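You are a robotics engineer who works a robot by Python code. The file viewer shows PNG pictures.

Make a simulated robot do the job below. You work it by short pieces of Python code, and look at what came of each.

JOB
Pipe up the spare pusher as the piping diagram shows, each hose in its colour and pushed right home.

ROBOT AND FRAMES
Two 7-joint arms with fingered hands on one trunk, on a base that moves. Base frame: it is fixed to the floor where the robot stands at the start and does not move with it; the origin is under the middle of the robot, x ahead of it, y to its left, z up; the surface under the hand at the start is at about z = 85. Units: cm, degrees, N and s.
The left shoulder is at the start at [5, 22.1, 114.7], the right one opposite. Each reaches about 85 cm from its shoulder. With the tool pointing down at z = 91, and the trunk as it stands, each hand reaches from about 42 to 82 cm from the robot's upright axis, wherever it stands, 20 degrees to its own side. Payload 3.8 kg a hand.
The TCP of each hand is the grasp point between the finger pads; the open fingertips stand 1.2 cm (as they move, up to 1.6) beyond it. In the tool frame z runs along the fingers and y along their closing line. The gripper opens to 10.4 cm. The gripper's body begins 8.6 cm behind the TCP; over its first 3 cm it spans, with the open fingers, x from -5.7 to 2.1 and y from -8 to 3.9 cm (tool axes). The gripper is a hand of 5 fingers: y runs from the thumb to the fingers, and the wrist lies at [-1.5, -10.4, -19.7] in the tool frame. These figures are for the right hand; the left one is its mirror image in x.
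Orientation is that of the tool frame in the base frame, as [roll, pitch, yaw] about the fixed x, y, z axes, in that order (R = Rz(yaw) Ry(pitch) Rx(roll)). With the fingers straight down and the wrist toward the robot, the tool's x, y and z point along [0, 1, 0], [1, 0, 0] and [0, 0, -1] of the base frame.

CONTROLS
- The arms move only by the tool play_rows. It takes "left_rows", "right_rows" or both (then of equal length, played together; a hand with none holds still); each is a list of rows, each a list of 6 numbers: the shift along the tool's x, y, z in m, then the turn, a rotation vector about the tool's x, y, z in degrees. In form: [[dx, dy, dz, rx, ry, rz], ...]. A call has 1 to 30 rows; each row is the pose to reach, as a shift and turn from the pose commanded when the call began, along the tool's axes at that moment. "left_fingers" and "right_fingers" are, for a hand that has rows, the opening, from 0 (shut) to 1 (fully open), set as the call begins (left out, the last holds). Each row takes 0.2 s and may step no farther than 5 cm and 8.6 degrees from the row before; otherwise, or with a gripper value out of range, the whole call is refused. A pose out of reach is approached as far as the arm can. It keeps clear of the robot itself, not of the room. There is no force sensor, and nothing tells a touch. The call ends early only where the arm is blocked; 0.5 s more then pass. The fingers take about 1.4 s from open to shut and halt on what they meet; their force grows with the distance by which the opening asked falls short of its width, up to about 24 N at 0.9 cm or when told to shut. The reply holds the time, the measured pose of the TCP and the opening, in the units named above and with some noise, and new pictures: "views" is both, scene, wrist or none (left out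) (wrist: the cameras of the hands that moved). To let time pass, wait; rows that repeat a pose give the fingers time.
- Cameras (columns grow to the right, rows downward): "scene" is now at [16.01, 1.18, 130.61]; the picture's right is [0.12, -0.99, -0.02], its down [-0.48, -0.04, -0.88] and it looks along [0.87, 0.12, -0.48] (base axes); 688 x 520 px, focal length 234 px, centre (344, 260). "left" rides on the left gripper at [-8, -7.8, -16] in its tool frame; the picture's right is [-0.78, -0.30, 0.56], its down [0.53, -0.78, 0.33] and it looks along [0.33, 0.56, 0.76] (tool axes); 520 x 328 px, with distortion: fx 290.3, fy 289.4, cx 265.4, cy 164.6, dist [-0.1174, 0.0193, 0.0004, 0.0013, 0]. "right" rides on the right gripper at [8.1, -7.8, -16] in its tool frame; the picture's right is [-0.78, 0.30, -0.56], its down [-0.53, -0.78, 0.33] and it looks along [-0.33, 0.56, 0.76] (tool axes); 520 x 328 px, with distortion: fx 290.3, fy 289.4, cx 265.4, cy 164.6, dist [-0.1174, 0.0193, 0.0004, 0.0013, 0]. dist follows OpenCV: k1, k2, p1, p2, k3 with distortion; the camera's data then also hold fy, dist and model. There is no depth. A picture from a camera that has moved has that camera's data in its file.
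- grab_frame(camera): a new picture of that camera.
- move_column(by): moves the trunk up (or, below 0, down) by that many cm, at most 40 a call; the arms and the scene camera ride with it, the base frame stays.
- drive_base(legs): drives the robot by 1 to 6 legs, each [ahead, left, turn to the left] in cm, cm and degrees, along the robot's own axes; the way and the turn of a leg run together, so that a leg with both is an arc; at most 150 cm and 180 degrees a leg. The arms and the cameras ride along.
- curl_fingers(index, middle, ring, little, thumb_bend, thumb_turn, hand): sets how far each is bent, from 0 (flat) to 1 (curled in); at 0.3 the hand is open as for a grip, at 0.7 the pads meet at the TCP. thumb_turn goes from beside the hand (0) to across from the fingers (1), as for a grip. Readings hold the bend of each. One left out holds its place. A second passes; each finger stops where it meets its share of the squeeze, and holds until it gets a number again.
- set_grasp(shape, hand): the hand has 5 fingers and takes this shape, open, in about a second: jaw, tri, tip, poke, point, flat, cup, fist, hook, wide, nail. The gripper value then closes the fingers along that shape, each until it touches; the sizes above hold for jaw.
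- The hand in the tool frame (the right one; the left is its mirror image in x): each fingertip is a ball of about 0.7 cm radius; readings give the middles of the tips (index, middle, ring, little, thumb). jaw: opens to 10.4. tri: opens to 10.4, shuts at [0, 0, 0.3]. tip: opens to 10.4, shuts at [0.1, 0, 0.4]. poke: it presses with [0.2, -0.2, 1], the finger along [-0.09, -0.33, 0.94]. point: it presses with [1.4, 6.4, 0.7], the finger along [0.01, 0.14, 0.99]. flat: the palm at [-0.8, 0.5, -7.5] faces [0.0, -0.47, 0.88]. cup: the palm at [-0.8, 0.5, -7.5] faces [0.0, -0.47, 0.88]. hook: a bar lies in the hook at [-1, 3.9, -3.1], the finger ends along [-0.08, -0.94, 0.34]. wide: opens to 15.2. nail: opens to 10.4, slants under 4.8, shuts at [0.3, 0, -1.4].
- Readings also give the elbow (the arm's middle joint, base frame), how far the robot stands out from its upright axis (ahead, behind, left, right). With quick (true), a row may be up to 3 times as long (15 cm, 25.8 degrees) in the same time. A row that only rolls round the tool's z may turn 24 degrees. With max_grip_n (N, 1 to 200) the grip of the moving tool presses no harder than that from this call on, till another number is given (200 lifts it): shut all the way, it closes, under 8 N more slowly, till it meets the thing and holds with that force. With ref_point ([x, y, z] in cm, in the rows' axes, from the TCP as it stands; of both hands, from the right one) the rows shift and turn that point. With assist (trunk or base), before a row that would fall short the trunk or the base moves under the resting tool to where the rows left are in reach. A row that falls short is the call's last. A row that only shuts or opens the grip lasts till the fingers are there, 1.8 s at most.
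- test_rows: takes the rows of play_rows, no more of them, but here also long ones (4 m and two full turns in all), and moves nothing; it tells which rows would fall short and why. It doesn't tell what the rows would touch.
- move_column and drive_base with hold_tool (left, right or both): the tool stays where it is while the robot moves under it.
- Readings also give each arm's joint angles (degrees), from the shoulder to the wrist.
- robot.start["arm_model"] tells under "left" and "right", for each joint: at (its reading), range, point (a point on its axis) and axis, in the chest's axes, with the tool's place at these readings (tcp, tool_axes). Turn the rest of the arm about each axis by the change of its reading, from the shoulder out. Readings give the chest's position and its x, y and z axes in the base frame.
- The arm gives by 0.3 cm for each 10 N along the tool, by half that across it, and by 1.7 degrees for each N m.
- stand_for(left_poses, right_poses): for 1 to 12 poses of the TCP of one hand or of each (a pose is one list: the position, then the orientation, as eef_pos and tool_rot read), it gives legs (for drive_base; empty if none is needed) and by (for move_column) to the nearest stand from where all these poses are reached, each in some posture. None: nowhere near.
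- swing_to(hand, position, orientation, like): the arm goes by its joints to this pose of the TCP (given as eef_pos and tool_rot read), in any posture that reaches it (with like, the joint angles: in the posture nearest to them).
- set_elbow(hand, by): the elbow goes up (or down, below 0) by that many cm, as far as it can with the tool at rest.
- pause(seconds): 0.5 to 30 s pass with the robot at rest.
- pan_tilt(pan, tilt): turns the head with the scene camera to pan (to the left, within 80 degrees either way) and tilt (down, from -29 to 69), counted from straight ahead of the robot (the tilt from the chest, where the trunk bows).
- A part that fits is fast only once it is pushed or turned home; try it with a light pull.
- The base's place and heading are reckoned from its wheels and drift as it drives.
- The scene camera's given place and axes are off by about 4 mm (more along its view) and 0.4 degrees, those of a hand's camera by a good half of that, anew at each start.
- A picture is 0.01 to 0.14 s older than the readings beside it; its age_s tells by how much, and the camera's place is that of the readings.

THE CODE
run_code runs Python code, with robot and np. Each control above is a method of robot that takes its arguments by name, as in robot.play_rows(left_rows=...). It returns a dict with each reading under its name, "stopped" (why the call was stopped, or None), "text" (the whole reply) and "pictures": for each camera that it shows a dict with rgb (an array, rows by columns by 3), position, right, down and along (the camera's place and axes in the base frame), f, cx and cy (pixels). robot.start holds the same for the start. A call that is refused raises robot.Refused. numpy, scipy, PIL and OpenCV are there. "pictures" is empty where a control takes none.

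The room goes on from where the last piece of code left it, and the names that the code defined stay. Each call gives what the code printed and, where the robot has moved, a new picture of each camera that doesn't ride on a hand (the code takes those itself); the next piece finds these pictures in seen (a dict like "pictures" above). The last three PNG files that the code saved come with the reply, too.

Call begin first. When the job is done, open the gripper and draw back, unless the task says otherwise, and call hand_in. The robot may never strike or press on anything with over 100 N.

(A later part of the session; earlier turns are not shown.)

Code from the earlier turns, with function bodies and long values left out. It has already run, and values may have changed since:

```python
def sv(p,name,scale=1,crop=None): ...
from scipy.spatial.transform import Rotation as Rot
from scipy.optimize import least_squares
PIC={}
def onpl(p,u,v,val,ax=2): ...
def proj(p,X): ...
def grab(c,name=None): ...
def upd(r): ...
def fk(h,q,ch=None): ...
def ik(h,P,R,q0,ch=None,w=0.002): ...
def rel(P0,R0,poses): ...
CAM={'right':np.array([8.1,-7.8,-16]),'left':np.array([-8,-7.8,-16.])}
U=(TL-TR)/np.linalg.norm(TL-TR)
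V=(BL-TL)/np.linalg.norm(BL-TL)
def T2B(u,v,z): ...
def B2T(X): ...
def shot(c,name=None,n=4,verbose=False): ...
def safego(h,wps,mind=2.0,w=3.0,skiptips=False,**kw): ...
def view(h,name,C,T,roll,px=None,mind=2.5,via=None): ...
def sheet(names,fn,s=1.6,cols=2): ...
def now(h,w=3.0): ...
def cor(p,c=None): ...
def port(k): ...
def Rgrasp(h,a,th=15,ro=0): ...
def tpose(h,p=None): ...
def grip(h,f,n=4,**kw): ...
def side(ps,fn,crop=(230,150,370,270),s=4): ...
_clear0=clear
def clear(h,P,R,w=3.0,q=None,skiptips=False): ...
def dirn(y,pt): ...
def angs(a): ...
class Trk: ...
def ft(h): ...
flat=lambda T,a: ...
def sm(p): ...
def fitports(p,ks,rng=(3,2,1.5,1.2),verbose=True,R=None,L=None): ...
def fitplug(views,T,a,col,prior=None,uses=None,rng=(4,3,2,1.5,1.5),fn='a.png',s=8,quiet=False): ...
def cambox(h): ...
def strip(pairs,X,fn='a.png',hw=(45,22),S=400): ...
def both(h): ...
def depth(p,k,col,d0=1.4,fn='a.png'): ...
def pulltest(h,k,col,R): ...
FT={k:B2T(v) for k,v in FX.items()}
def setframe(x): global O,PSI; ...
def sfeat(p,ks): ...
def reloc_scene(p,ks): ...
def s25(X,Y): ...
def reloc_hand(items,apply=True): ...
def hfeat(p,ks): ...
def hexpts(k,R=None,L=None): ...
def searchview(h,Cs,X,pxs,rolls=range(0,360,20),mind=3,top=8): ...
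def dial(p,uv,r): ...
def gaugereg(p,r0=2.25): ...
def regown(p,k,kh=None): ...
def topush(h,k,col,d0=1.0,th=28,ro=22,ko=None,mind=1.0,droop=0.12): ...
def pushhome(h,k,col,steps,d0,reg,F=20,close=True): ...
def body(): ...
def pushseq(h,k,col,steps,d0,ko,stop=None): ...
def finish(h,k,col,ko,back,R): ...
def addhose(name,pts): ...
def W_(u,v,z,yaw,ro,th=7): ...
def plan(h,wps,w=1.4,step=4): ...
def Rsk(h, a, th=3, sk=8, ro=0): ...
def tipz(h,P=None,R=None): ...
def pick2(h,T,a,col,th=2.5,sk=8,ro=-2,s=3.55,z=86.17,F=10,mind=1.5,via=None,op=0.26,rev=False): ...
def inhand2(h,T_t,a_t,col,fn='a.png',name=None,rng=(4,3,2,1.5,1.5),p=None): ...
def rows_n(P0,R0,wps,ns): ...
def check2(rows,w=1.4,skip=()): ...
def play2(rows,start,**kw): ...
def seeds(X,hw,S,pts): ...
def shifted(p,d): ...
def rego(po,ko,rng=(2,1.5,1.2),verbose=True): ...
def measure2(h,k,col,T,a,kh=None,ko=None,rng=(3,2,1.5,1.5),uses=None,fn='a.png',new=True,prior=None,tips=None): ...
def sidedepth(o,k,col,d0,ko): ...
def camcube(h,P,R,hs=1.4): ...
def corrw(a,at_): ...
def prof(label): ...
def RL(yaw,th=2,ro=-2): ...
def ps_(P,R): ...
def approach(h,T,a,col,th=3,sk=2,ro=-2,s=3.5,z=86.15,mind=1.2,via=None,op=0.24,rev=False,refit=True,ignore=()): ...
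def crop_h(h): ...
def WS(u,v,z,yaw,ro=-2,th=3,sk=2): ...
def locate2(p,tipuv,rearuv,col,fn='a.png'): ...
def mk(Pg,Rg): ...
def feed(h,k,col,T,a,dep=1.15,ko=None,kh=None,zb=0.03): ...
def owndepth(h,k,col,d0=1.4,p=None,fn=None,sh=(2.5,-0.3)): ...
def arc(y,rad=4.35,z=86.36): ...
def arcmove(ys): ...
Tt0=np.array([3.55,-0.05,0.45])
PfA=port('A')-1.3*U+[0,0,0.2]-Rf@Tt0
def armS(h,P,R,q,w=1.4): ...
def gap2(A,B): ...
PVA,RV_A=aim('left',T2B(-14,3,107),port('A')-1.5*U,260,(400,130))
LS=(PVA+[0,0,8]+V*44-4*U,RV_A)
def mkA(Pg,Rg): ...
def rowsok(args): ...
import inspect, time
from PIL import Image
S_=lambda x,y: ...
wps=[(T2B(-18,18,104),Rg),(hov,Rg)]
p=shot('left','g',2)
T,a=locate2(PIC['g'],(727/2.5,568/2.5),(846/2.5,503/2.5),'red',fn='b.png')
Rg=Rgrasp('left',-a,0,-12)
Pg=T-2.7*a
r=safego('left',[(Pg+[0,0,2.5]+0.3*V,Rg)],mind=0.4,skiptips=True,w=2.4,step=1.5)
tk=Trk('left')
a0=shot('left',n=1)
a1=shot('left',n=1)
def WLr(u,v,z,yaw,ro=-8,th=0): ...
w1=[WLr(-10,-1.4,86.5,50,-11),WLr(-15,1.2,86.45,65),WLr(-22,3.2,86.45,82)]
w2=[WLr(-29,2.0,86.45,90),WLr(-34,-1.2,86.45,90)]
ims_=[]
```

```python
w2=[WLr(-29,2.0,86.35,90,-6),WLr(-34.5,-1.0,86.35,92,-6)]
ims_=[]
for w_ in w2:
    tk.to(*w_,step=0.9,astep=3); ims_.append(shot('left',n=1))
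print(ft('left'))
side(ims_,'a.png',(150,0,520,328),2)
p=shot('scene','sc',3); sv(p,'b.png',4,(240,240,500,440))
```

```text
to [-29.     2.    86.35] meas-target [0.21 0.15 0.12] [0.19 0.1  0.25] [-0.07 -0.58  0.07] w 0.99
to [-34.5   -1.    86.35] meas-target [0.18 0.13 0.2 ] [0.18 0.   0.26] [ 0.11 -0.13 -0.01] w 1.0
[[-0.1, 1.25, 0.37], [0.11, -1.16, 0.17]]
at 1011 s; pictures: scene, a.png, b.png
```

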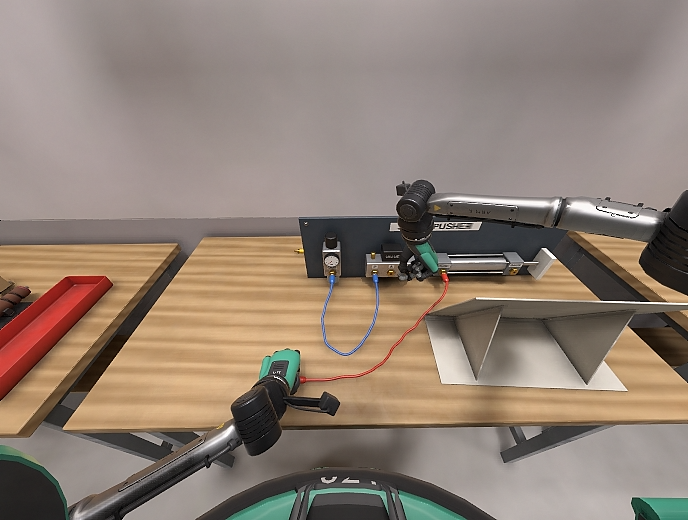

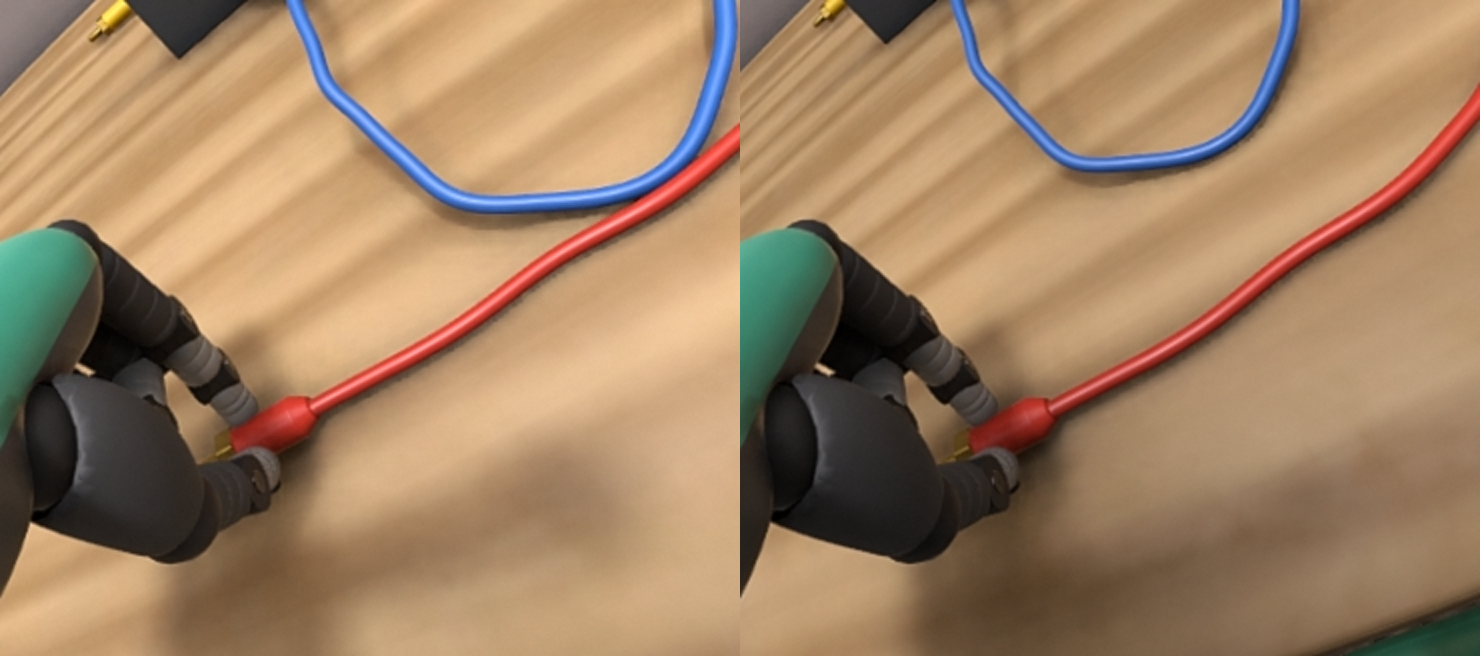

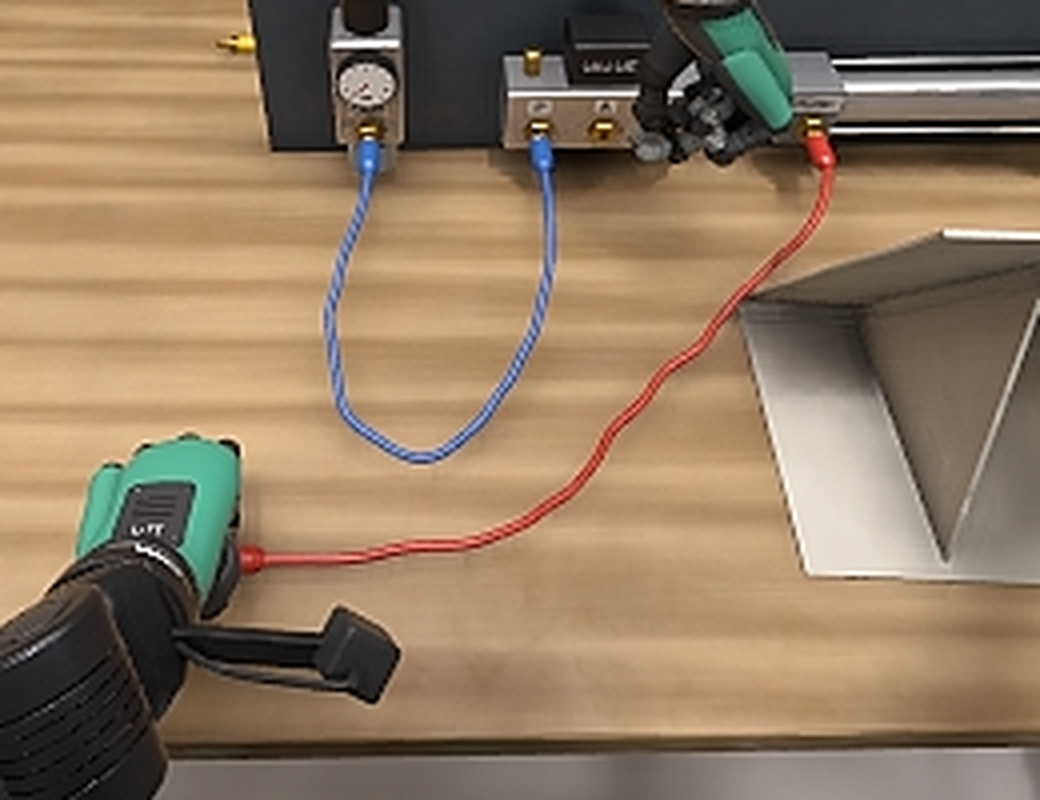

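```python
tk.to(*WLr(-29,0.0,86.35,78,-6),step=0.9,astep=3)
grip('left',0.26,5)
P,R=tpose('left')
r=safego('left',[(P+[0,0,5],R),(P+[0,0,12]+V*10,R)],mind=1.0,skiptips=True); assert r
p=shot('scene','sc',3); sv(p,'b.png',4,(240,240,500,440))
plan('left',[LS],step=8)
t0=time.time(); q_=regown(PIC['gh'],'A'); t1=time.time(); q2=rego(PIC['go'],['A']); t2=time.time()
fitplug([cor(PIC['g'])]*2,T,a,'red',rng=(2.5,1.5),fn=None); t3=time.time(); print(t1-t0,t2-t1,t3-t2)
t0=time.time(); grab('left'); print(time.time()-t0)
```

```text
to [-29.    -0.    86.35] meas-target [-0.37 -0.19  0.06] [-0.2  -0.06  0.13] [-0.18  0.25  0.3 ] w 1.06
grip 2.8 [0.59, 0.93, 0.95, 0.96, 0.59, 1.0] [[0.04, 1.98, 0.37], [0.92, -0.37, -4.81], [0.09, -2.16, 0.37]]
path: worst clearance ('table', 4.0, 'h7', 0) ik err 0.02 q end [  3.02  87.97 -28.65 142.34  27.47 -49.68  64.63]
left pos [54.1, 9.32, 98.2] rot [174.3, 0.1, 84.5] w 2.8 q [0.6, 86.1, -26.4, 141.8, 27.1, -50.5, 63.1] elb [19.56, 34.55, 125.63] t 1019.3
[-28.  12.  99.] [  3.  90. -23. 138.  45. -49.  64.] [-60.  39. 128.] 0.0 {}
[-28.  13. 100.] [  6.  92. -22. 132.  63. -49.  63.] [-60.  39. 129.] 0.0 {}
[-27.  15. 101.] [  8.  93. -20. 126.  79. -52.  61.] [-60.  39. 130.] 0.0 {}
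[-27.  17. 103.] [  9.  92. -19. 119.  92. -57.  60.] [-60.  39. 129.] 0.0 {}
[-26.  19. 104.] [ 10.  89. -18. 111. 102. -64.  61.] [-60.  39. 128.] 0.0 {}
[-26.  20. 105.] [ 12.  86. -17. 103. 108. -72.  65.] [-59.  39. 127.] 0.0 {}
[-25.  22. 106.] [ 14.  83. -17.  96. 114. -79.  70.] [-59.  39. 125.] 0.0 {}
[-25.  24. 107.] [ 16.  81. -18.  89. 119. -85.  76.] [-59.  39. 124.] 0.0 {}
[-24.  25. 108.] [ 17.  79. -18.  82. 124. -90.  83.] [-58.  38. 124.] 0.0 {}
[-24.  27. 109.] [ 18.  79. -18.  76. 130. -93.  91.] [-58.  38. 123.] 0.0 {}
[-23.  29. 110.] [ 17.  79. -17.  72. 137. -95.  99.] [-58.  38. 123.] 0.0 {}
port offset px [4.43 0.69] grow 0.24 n 31 mad 0.05
port offset px [-0.63 -1.15] grow 0.07 n 48 mad 0.17
plug tip [-4.42 -1.68 84.43] yaw,pitch [48.61  6.48] n [60, 60] sd [0.21 0.03 0.24 1.23 1.64]
0.1515963077545166 0.08892560005187988 0.3420896530151367
1.6181895732879639
at 1021 s; pictures: scene, b.png
```

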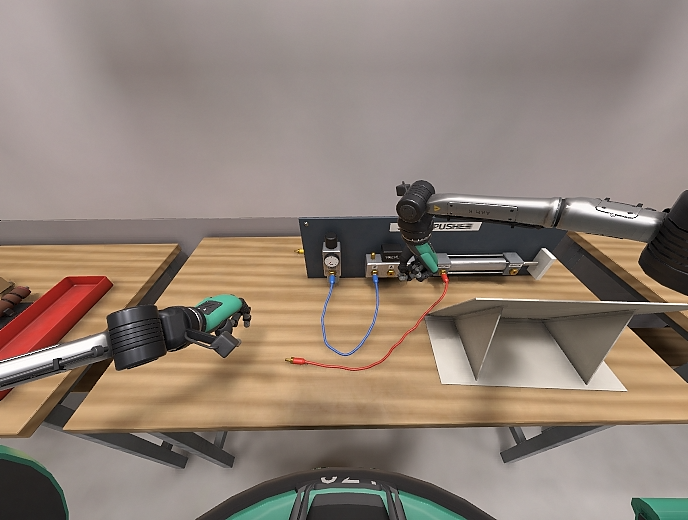

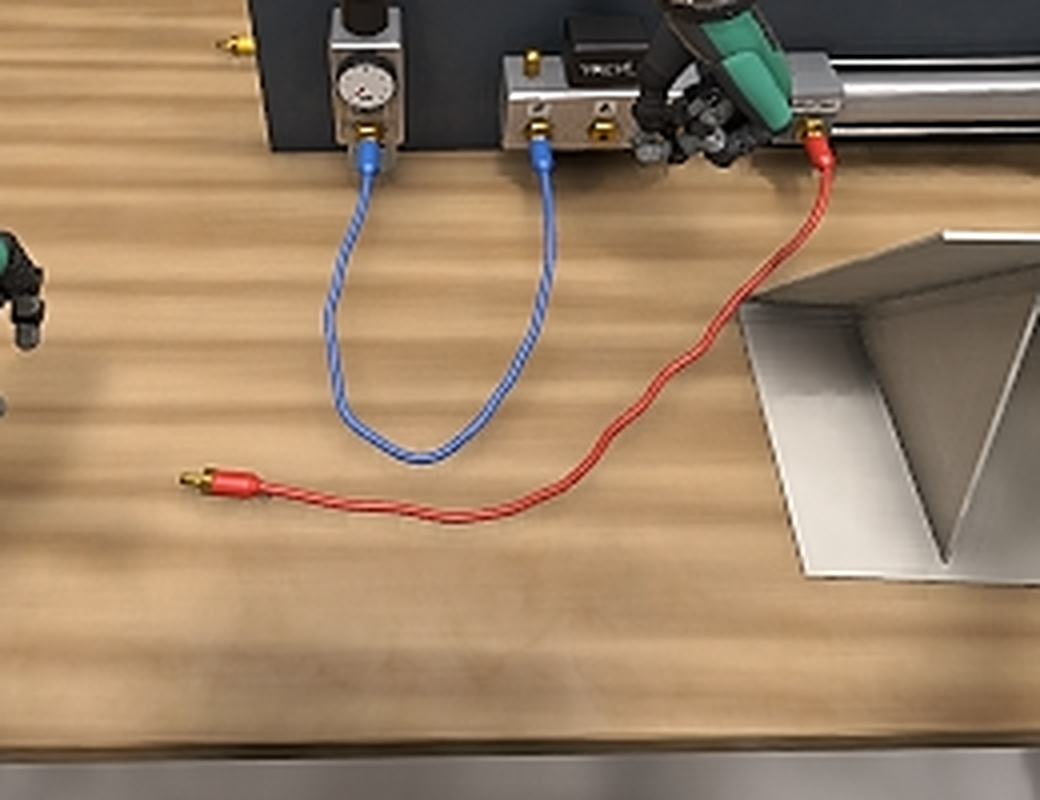

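```python
r=safego('left',[LS],3); assert r
sc=cor(dict(PIC['sc'],cam='scene')); S_=lambda x,y:(240+x/4,240+y/4)
t=onpl(sc,*S_(181,480),85.92); r_=onpl(sc,*S_(262,487),85.92); print(B2T(t),B2T(r_),angs((t-r_)/np.linalg.norm(t-r_)))
addhose('red',[(-6,-43,92.5),(-10,-43,92),(-13,-41,90.5),(-16,-37.5,88.5),(-19,-32,86.5)]+[B2T(onpl(sc,*S_(*x),85.5)) for x in [(660,380),(610,435),(570,487),(500,514),(440,516)]])
Pm=B2T(t-3.4*(t-r_)/np.linalg.norm(t-r_))
wps=[W_(-16,-27,104,0,18),W_(-23,-12,103,45,8,5),WS(Pm[0]-0.5,Pm[1]-1,94,84)]
plan('right',wps+[WS(Pm[0],Pm[1],86.2,84)],step=8)
r=safego('right',wps,2.5,fingers=0.24); assert r
upd(robot.pause(seconds=0.5)); p=shot('right','g',1); sv(p,'a.png',2.5); now('right')
```

```text
path: worst clearance ('table', 12.5, 'h1', 0) ik err 0.01 q end [ 16.63  78.78 -17.2   72.07 136.71 -94.88  99.42]
left pos [57.65, 28.69, 110.39] rot [-87.2, -15.2, -159.4] w 2.8 q [16.4, 77.9, -15.7, 71.7, 135.4, -95.5, 99.8] elb [21.61, 34.37, 123.15] t 1029.0
[-29.39   2.47  85.92] [-29.94  -2.65  85.92] (np.float64(83.92972946751618), np.float64(0.0))
[-16. -27. 104.] [  99.   35. -105.   96.  -99.   93.  -27.] [-39. -49. 132.] 0.0 {}
[-18. -23. 104.] [ 100.   31. -105.  100. -102.   93.  -30.] [-38. -47. 132.] 0.0 {}
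[-20. -20. 104.] [ 100.   27. -106.  103. -105.   92.  -34.] [-37. -45. 132.] 0.0 {}
[-21. -16. 103.] [ 101.   22. -107.  105. -107.   91.  -39.] [-36. -43. 132.] 0.0 {}
[-23. -12. 103.] [ 101.   16. -107.  105. -109.   91.  -44.] [-36. -40. 133.] 0.0 {}
[-25.  -9. 100.] [ 100.   11. -111.  108. -117.   87.  -46.] [-35. -38. 132.] 0.0 {}
[-28.  -5.  97.] [  98.    5. -115.  109. -125.   83.  -49.] [-35. -35. 131.] 0.0 {}
[-30.  -2.  94.] [  96.   -2. -120.  108. -133.   78.  -52.] [-35. -31. 130.] 0.0 {}
[-30.  -1.  86.] [  87.   -7. -127.   97. -140.   74.  -50.] [-36. -29. 125.] 0.0 {'blue': (4.1, 'h11'), 'table': (-0.1, 'h1')}
path: worst clearance ('stand', 6.7, 'h13', 0) ik err 0.01 q end [  95.97   -1.61 -119.58  108.45 -132.9    78.47  -52.21]
right pos [53.76, -2.76, 93.97] rot [177.8, -3.1, 92.5] w 2.48 q [95.5, -0.9, -119.3, 109.2, -133.8, 79.1, -52.1] elb [52.34, -32.84, 129.46] t 1035.1
  now [-30.47  -2.23  94.07] {'panel': (25.4, 'h5'), 'reg': (19.5, 'h6'), 'valve': (25.5, 'h13'), 'cyl': (38.3, 'fa0'), 'stand': (11.5, 'fa0'), 'blue': (7.3, 'h1'), 'red': (12.6, 'h1'), 'table': (7.7, 'h2'), 'wall': (48.4, 'h5'), 'arm': (22.6, '22-1')}
at 1036 s; pictures: scene, a.png
```

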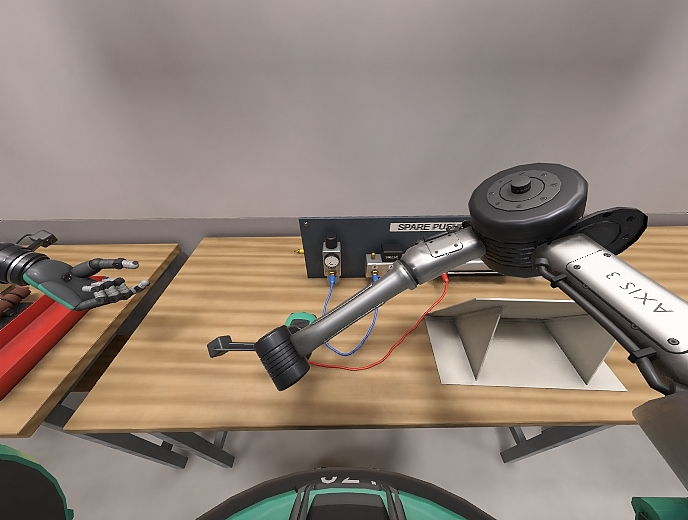

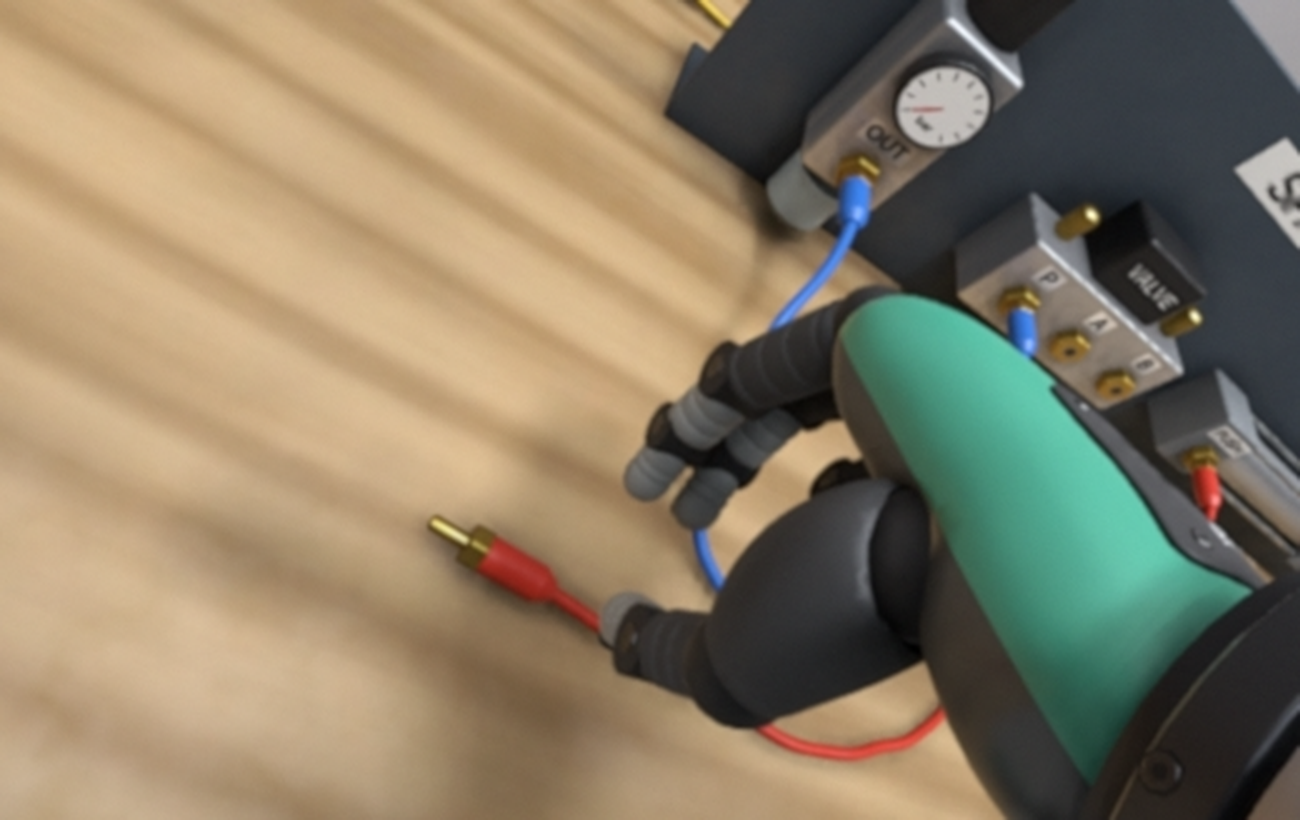

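```python
T,a=locate2(PIC['g'],(430/2.5,521/2.5),(556/2.5,594/2.5),'red')
Rg=Rsk('right',a,3,2,-2); Pg=T-3.4*a; Pg[2]=86.1
STG=WS(-15.5,-28,86.1,3)
def mkS(Pg,Rg):
    wR=[(Pg+[0,0,1.6],Rg),WS(-26,-9,92.0,52,-2),WS(-20,-20,95.0,20,-2),WS(-16,-28,91.0,3),(STG[0]+[0,0,0.6],STG[1]),STG]
    return {'right':rows_n(Pg,Rg,wR,[1,4,4,3,2,1])}
rows=mkS(Pg,Rg); check2(rows); print(rowsok({'r':rel(Pg,Rg,rows['right'])}))
print(B2T(PfA),Tt0)
```

```text
seed [-29.12   2.5   85.92] (np.float64(83.66478383880803), np.float64(0.0)) 5.227081298072395
plug tip [-29.07   2.59  85.93] yaw,pitch [83.42  0.03] n [62] sd [0.03 0.02 0.06 0.52 0.57]
0 ('r', [-29.5, -0.8, 87.7], np.float64(0.0), {'table': (1.4, 'h1')}) arm None
1 ('r', [-28.6, -2.8, 88.8], np.float64(0.0), {'table': (2.4, 'h1')}) arm None
2 ('r', [-27.7, -4.9, 89.9], np.float64(0.0), {'blue': (2.0, 'h1')}) arm None
3 ('r', [-26.9, -6.9, 90.9], np.float64(0.0), {'blue': (2.2, 'h0')}) arm None
4 ('r', [-26.0, -9.0, 92.0], np.float64(0.0), {}) arm None
5 ('r', [-24.5, -11.8, 92.8], np.float64(0.0), {}) arm None
6 ('r', [-23.0, -14.5, 93.5], np.float64(0.0), {}) arm None
7 ('r', [-21.5, -17.3, 94.3], np.float64(0.0), {}) arm None
8 ('r', [-20.0, -20.0, 95.0], np.float64(0.0), {}) arm None
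9 ('r', [-18.7, -22.7, 93.7], np.float64(0.0), {}) arm None
10 ('r', [-17.3, -25.3, 92.3], np.float64(0.0), {'blue': (2.2, 'h2')}) arm None
11 ('r', [-16.0, -28.0, 91.0], np.float64(0.0), {'blue': (2.9, 'h7')}) arm None
12 ('r', [-15.8, -28.0, 88.9], np.float64(0.0), {'blue': (1.9, 'h7'), 'table': (2.5, 'h1')}) arm None
13 ('r', [-15.5, -28.0, 86.7], np.float64(0.0), {'stand': (2.5, 'fa3'), 'blue': (0.4, 'h8'), 'red': (2.4, 'h4'), 'table': (0.4, 'h1')}) arm None
14 ('r', [-15.5, -28.0, 86.1], np.float64(0.0), {'valve': (2.9, 'h22'), 'stand': (2.3, 'fa3'), 'blue': (0.1, 'h8'), 'red': (2.2, 'h4'), 'table': (-0.2, 'h1')}) arm None
{'right': array([  80.81,   14.47, -116.49,   71.51, -115.21,   91.05,  -28.95])}
r 15 3.27 8.0
True
[-10.73 -27.34  92.87] [ 3.55 -0.05  0.45]
at 1036 s; pictures: a.png
```

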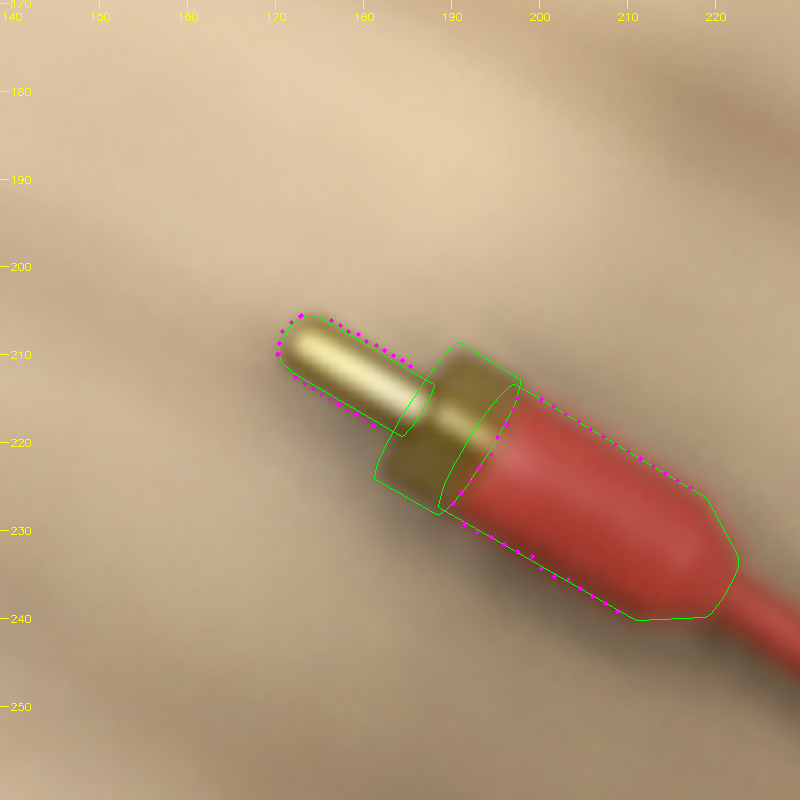

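```python
def swivel(h,P,R,q0,dz=(-12,-9,-6,-3,0,2,4),w=1.4):
    q0,_,_=ik(h,P,R,q0,w=0.01); z0=fk(h,q0)[2][3][2]
    for d in dz:
        def f(q):
            p,Rr,pts=fk(h,q); return np.r_[p-P,np.degrees(Rot.from_matrix(Rr@R.T).as_rotvec())*0.3,(pts[3][2]-z0-d)*0.3,(q-q0)*0.001]
        q=least_squares(f,q0).x; c=clear(h,P,R,w,q); print(q.round(0),B2T(fk(h,q)[2][3]).round(1),c['stand'],c['panel'])
swivel('right',*STG,[80.8,14.5,-116.5,71.5,-115.2,91,-29])
print(robot.start['arm_model']['right'] if 0 else [j['range'] for j in robot.start['arm_model']['right']['joints']] if 'joints' in robot.start['arm_model']['right'] else robot.start['arm_model']['right'].keys())
```

```text
[  49.   15.  -67.   72. -162.  109.  -50.] [-42.3 -39.9 110.2] (1.7, 'fa3') (5.5, 'h22')
[  57.   18.  -80.   72. -149.  106.  -43.] [-40.3 -40.9 113.2] (-0.1, 'fa3') (5.5, 'h22')
[  66.   18.  -93.   72. -137.  102.  -37.] [-38.7 -41.2 116.2] (-0.6, 'fa3') (5.5, 'h22')
[  73.   17. -105.   72. -126.   97.  -32.] [-37.3 -40.7 119.2] (0.4, 'fa3') (5.5, 'h22')
[  81.   14. -116.   72. -115.   91.  -29.] [-36.1 -39.6 122.2] (2.3, 'fa3') (5.5, 'h22')
[  86.   12. -124.   72. -108.   87.  -27.] [-35.6 -38.4 124.2] (3.6, 'h12') (5.5, 'h22')
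[  90.    8. -133.   72. -100.   81.  -26.] [-35.1 -36.8 126.2] (3.6, 'h12') (5.5, 'h22')
dict_keys(['at', 'range', 'point', 'axis', 'slides', 'tcp', 'tool_axes'])
at 1036 s; pictures: none, as the robot has not moved
```

```python
r=safego('right',[W_(-24,-14,104,45,8,5),W_(-19,-38,106,0,18)],2.5); assert r
r=upd(robot.drive_base(legs=[[0,10,0]])); print(r['robot x, y, heading'],B2T(np.r_[r['robot x, y, heading'][:2],0])); now('right'); now('left')
upd(robot.pause(seconds=0.5)); pr=shot('right','M0',2)
pl=shot('left','M1',2)
Image.fromarray(np.vstack([pl['rgb'],pr['rgb']])).resize((1040,1312),Image.LANCZOS).save('a.png')
print(FT)
```

```text
path: worst clearance ('stand', 3.4, 'h11', 12) ik err 0.0 q end [ 104.49   55.27 -107.31  107.91 -101.52   92.71  -35.92]
right pos [69.07, -37.07, 106.05] rot [-162.2, -6.7, 4.3] w 2.48 q [106.1, 54.7, -107.9, 107.9, -100.7, 93.2, -35.9] elb [44.63, -58.96, 132.11] t 1039.6
[19.26, -6.99, 5.1] [-65.17  -2.56   0.  ]
  now [-18.7  -27.73 106.15] {'panel': (17.0, 'h0'), 'reg': (19.0, 'h7'), 'valve': (13.7, 'h0'), 'cyl': (18.5, 'h3'), 'stand': (5.4, 'h13'), 'blue': (15.5, 'h0'), 'red': (17.1, 'h1'), 'table': (19.1, 'h1'), 'wall': (32.1, 'h22'), 'arm': (57.7, '21-2')}
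  now [-22.86  38.83 110.43] {'panel': (43.7, 'h0'), 'reg': (47.8, 'h0'), 'valve': (61.1, 'h0'), 'cyl': (81.4, 'h0'), 'stand': (72.8, 'h1'), 'blue': (47.7, 'h1'), 'red': (55.9, 'h1'), 'table': (19.7, 'h5'), 'wall': (37.1, 'h22'), 'arm': (57.7, '2-21')}
{'A': array([ -5.88, -26.95,  92.5 ]), 'B': array([ -5.88, -31.95,  92.5 ]), 'lTL': array([ -0.03, -25.97, 107.15]), 'lBL': array([ -0.06, -25.96, 104.35]), 'OUT': array([-5.88, -9.  , 92.5 ]), 'P': array([ -5.88, -21.96,  92.5 ]), 'PUSH': array([ -5.88, -42.96,  92.5 ]), 'BACK': array([ -5.88, -64.97,  92.5 ]), 'lTR': array([  0.03, -52.04, 107.08]), 'lBR': array([ -0.13, -52.01, 104.4 ]), 'dBACK': array([-23.92, -42.13,  99.09]), 'dPUSH': array([-24.36, -50.09,  99.05]), 'dA': array([-24.91, -60.15,  99.05]), 'pTL': array([  0.09,  -0.07, 108.84]), 'sBL': array([-15.99, -36.  ,  85.29])}
at 1042 s; pictures: scene, a.png
```

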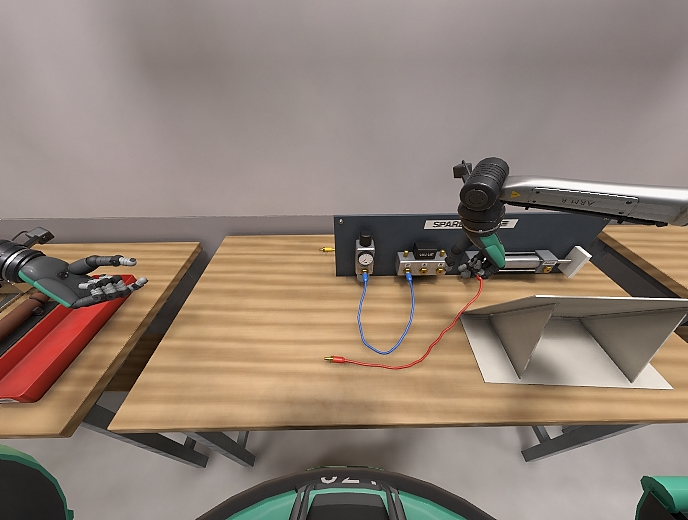

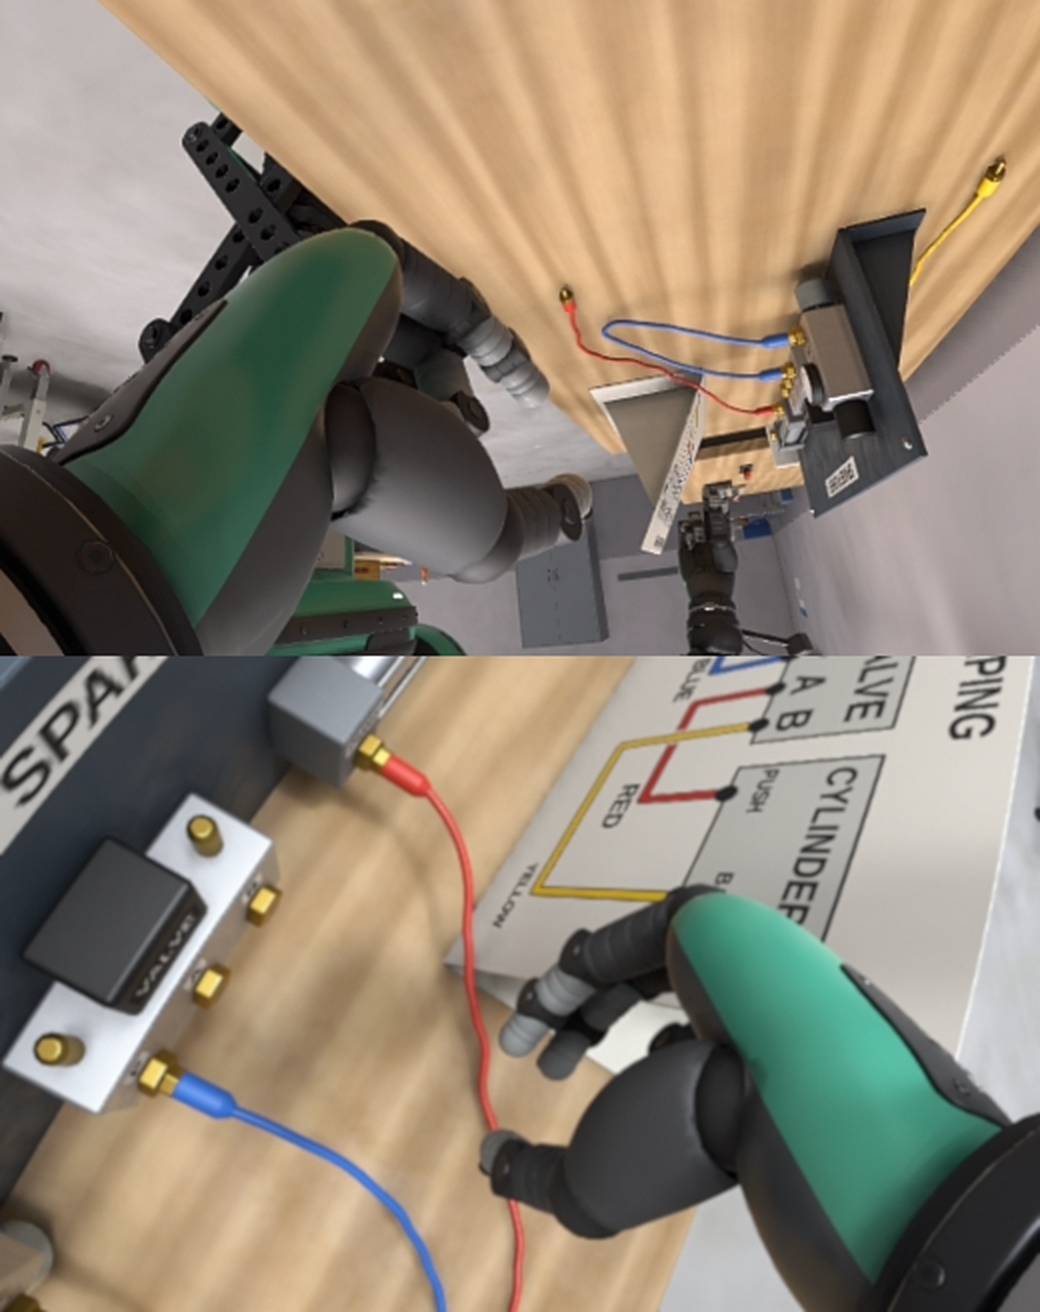

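```python
r=safego('right',[W_(-15,-42,114,0,18)],2.5); assert r
pa=view('left','M1',(-30,-4,114),(-6,-27,96),100,(380,130))
pb=view('left','M2',(-32,-10,108),(-6,-30,97),110,(390,110))
sheet(['M1','M2'],'a.png')
reloc_hand([(p,['A','B','lTL','lBL']) for p in(pa,pb) if p is not None],apply=False)
q=fitports(cor(PIC['M0']),['A','B'],rng=(8,6,4,3,2,1.5))
```

```text
path: worst clearance ('stand', 5.7, 'h13', 0) ik err 0.01 q end [ 113.28   62.89 -105.89   90.39 -100.14   96.11  -63.27]
right pos [73.53, -40.7, 113.93] rot [-162.0, -6.7, 4.1] w 2.48 q [111.7, 63.2, -103.9, 90.9, -101.1, 96.8, -63.1] elb [39.87, -51.84, 132.82] t 1044.0
path: worst clearance ('reg', 6.4, 'h1', 19) ik err 0.02 q end [ 34.47  32.61 -53.62 111.58  15.67 -40.99  55.07]
left pos [69.26, -6.51, 101.6] rot [151.5, 20.9, 67.0] w 2.8 q [34.5, 33.1, -53.5, 111.8, 16.4, -40.9, 54.9] elb [33.04, 30.91, 107.6] t 1050.9
path: worst clearance ('reg', 5.4, 'h1', 2) ik err 0.01 q end [ 28.15  21.35 -55.4  105.58 -14.07 -38.81  55.98]
left pos [70.62, -10.6, 99.56] rot [141.1, 6.6, 66.8] w 2.8 q [27.5, 21.1, -55.0, 105.7, -14.6, -38.5, 55.5] elb [32.06, 24.9, 103.69] t 1052.5
frame [83.76  2.67  6.27] -> [83.89  2.55  5.94] res [0.  0.1 0.1 0.  0.1 0.  0.  0.1 0.1 0.  0.  0.1 0.  0.2 0.  0.1] [['A', 'B', 'lTL', 'lBL'], ['A', 'B', 'lTL', 'lBL']]
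port offset px [ 3.03 -0.89] grow 0.16 n 100 mad 0.11
at 1052 s; pictures: scene, a.png, b.png
```

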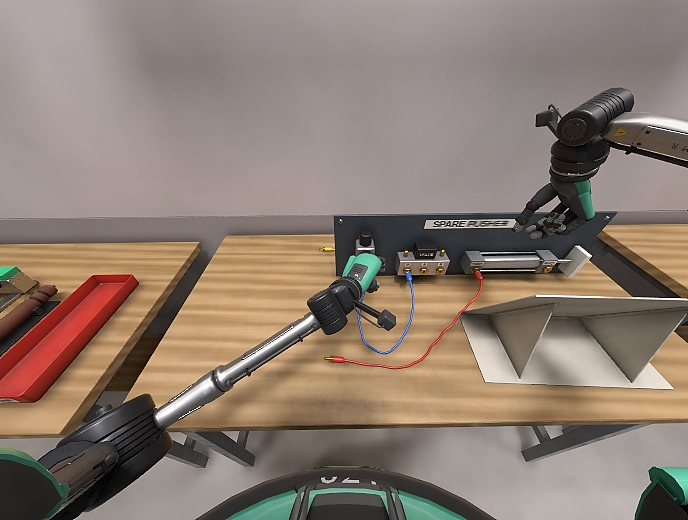

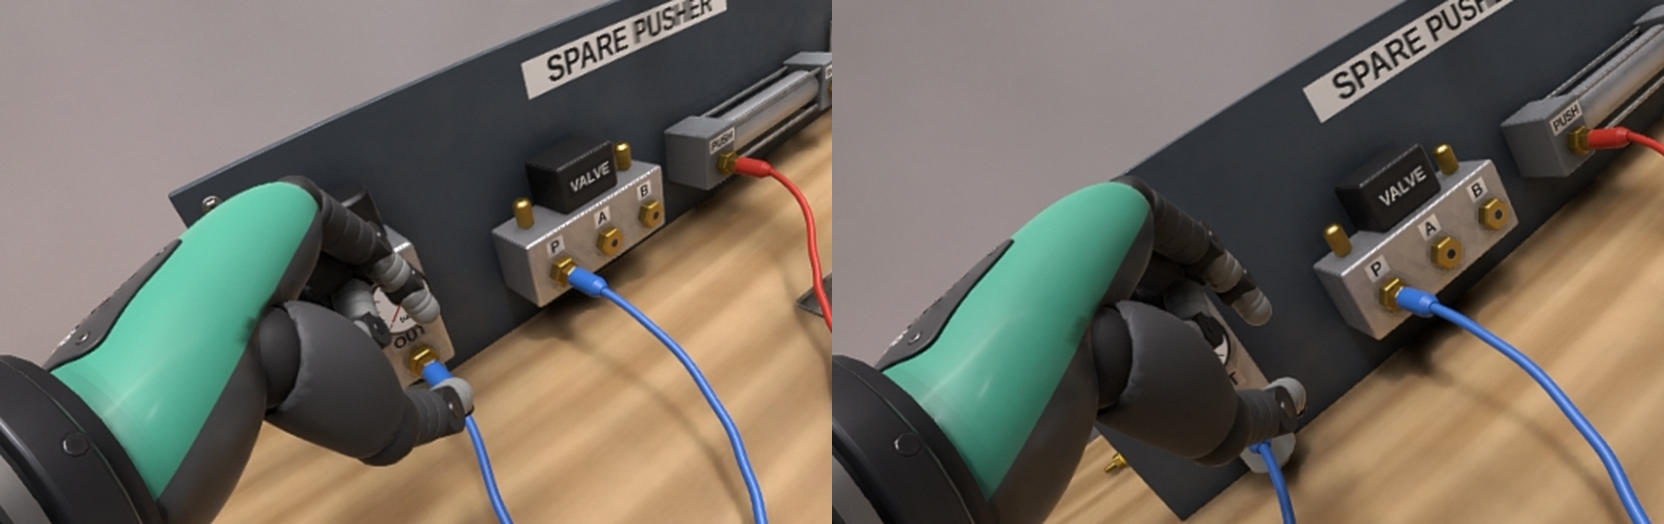

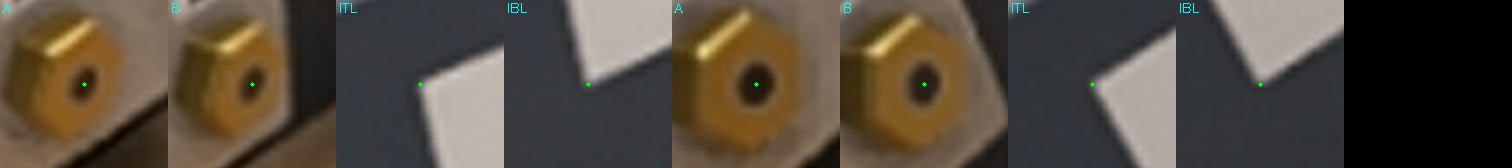

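```python
setframe([83.82,2.56,6.1])
RV_A_old=RV_A; PVA_old=PVA
print(B2T(PVA+RV_A@CAM['left']))
r=safego('left',[(T2B(-22,6,106),tpose('left')[1]),LS],3); assert r
STG=WS(-15.5,-28.3,86.1,2)
q,e,ea=ik('right',*STG,[80.8,20,-116.5,71.5,-115.2,91,-29],w=0.01); print(q,e,ea)
swivel('right',*STG,q,dz=(-12,-9,-6,-3,0,3))
Rf=Rsk('right',dirn(2,0),3,2,24); PfA=port('A')-1.17*U-Rf@np.array(Tt0)
q,e,ea=ik('right',PfA,Rf,q,w=0.01); print(q,e,ea)
swivel('right',PfA,Rf,q,dz=(-12,-9,-6,-3,0,3))
```

```text
[-14.06   3.07 107.  ]
path: worst clearance ('reg', 6.6, 'h1', 0) ik err 0.01 q end [ 14.87  89.22 -25.62  94.13 147.38 -75.03 103.27]
left pos [57.52, 28.7, 110.39] rot [-86.9, -15.6, -159.2] w 2.8 q [14.6, 89.1, -25.8, 94.0, 147.7, -74.8, 102.9] elb [19.44, 44.89, 126.85] t 1060.5
[  84.26   29.78 -118.7    80.73 -118.64   87.07  -32.37] 0.004623109249306062 0.008987383481649106
[  50.   31.  -67.   81. -157.  105.  -52.] [-44.  -37.7 111.2] (2.9, 'fa3') (5.3, 'h22')
[  58.   34.  -80.   81. -146.  102.  -46.] [-42.3 -38.5 114.2] (1.6, 'fa3') (5.3, 'h22')
[  67.   34.  -93.   81. -137.   98.  -41.] [-40.8 -38.7 117.2] (1.2, 'fa3') (5.3, 'h22')
[  76.   33. -106.   81. -128.   93.  -36.] [-39.4 -38.3 120.2] (2.1, 'fa3') (5.3, 'h22')
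[  84.   30. -119.   81. -119.   87.  -32.] [-38.  -37.2 123.2] (3.3, 'h12') (5.3, 'h22')
[  92.   25. -131.   81. -109.   80.  -29.] [-36.8 -35.3 126.2] (3.3, 'h12') (5.3, 'h22')
[  87.17   40.56 -105.69   77.19 -102.51   75.77  -52.57] 0.005469503766972248 0.0198508048554193
[  52.   34.  -50.   77. -138.   98.  -65.] [-43.5 -39.5 113.4] (-0.8, 'fa3') (1.1, 'h22')
[  60.   39.  -64.   77. -128.   93.  -61.] [-42.8 -41.  116.4] (0.6, 'fa3') (1.1, 'h22')
[  69.   41.  -78.   77. -119.   87.  -57.] [-42.  -41.8 119.4] (2.4, 'fa3') (1.1, 'h22')
[  78.   42.  -92.   77. -111.   82.  -54.] [-41.3 -42.  122.4] (4.1, 'fa4') (1.1, 'h22')
[  87.   41. -106.   77. -102.   76.  -53.] [-40.5 -41.7 125.4] (5.7, 'fa4') (1.1, 'h22')
[  96.   38. -119.   77.  -94.   69.  -52.] [-39.6 -40.7 128.4] (6.1, 'h13') (1.1, 'h22')
at 1060 s; pictures: scene
```

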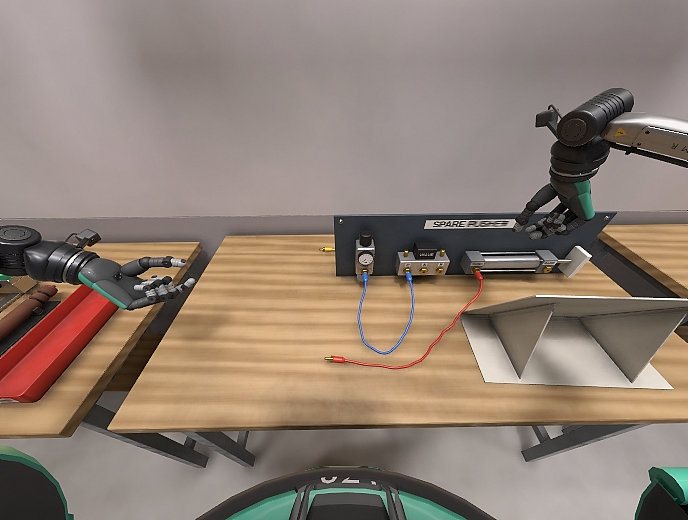

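```python
wps=[W_(-18,-27,108,0,18),W_(-23,-12,103,45,8,5),WS(-30,-1.8,94,84)]
r=safego('right',wps,2.5,fingers=0.24); assert r
upd(robot.pause(seconds=0.5)); p=shot('right','g',1); now('right')
T,a=fitplug([cor(p)],T2B(-29.07,2.59,85.93),dirn(83.4,0),'red',flat,fn='a.png',rng=(4,3,2,1.5,1.5))
Pg,Rg,tk=approach('right',T,a,'red',s=3.4,z=86.1)
a0=shot('right',n=1); sv(a0,'c.png',6,(180,150,310,270)); now('right')
```

```text
path: worst clearance ('stand', 7.0, 'h13', 4) ik err 0.0 q end [  96.27   18.8  -121.6   124.57 -142.33   79.25  -55.36]
right pos [54.12, -2.07, 94.22] rot [177.8, -3.1, 92.2] w 2.48 q [96.1, 17.4, -122.4, 123.5, -142.6, 78.6, -54.3] elb [51.95, -32.3, 129.77] t 1065.4
  now [-29.96  -1.36  94.09] {'panel': (24.9, 'h5'), 'reg': (19.2, 'h6'), 'valve': (25.5, 'h13'), 'cyl': (38.8, 'fa0'), 'stand': (11.7, 'fa0'), 'blue': (7.6, 'h1'), 'red': (13.4, 'h1'), 'table': (7.8, 'h2'), 'wall': (47.9, 'h5'), 'arm': (21.4, '22-1')}
plug tip [-29.08   2.64  85.93] yaw,pitch [83.62  0.06] n [62] sd [0.03 0.02 0.06 0.53 0.57]
path: worst clearance ('table', 3.9, 'h7', 1) ik err 0.0 q end [  89.34   13.21 -126.33  115.3  -148.17   75.99  -51.79]
right pos [54.51, -1.46, 88.53] rot [177.8, -3.0, 92.1] w 2.48 q [89.4, 13.4, -126.6, 115.7, -148.5, 75.9, -51.7] elb [51.86, -30.67, 125.99] t 1066.9
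to [-29.46  -0.74  87.7 ] meas-target [-0.08 -0.01  0.08] [-0.01 -0.06  0.21] [-0.03  0.02 -0.31] w 2.48
plug tip [-29.23   2.62  85.92] yaw,pitch [83.29  0.03] n [54] sd [0.03 0.02 0.06 0.52 0.57]
to [-29.53  -0.76  86.9 ] meas-target [0.09 0.06 0.21] [0.13 0.04 0.04] [ 0.03  0.11 -0.12] w 2.48
to [-29.53  -0.76  86.4 ] meas-target [0.14 0.06 0.23] [ 0.02 -0.01  0.08] [-0.03 -0.07 -0.12] w 2.48
to [-29.53  -0.76  86.1 ] meas-target [-0.13  0.11  0.04] [0.03 0.03 0.14] [ 0.1  -0.   -0.17] w 2.5
tips z [85.91 85.75 85.75]
  now [-29.5   -0.73  86.24] {'panel': (24.4, 'h5'), 'reg': (19.3, 'h6'), 'valve': (25.1, 'h13'), 'cyl': (35.8, 'fa0'), 'stand': (7.9, 'fa0'), 'blue': (4.1, 'h11'), 'red': (8.9, 'h11'), 'table': (-0.1, 'h2'), 'wall': (47.4, 'h5'), 'arm': (21.1, '22-1')}
at 1070 s; pictures: scene, a.png, b.png, c.png
```

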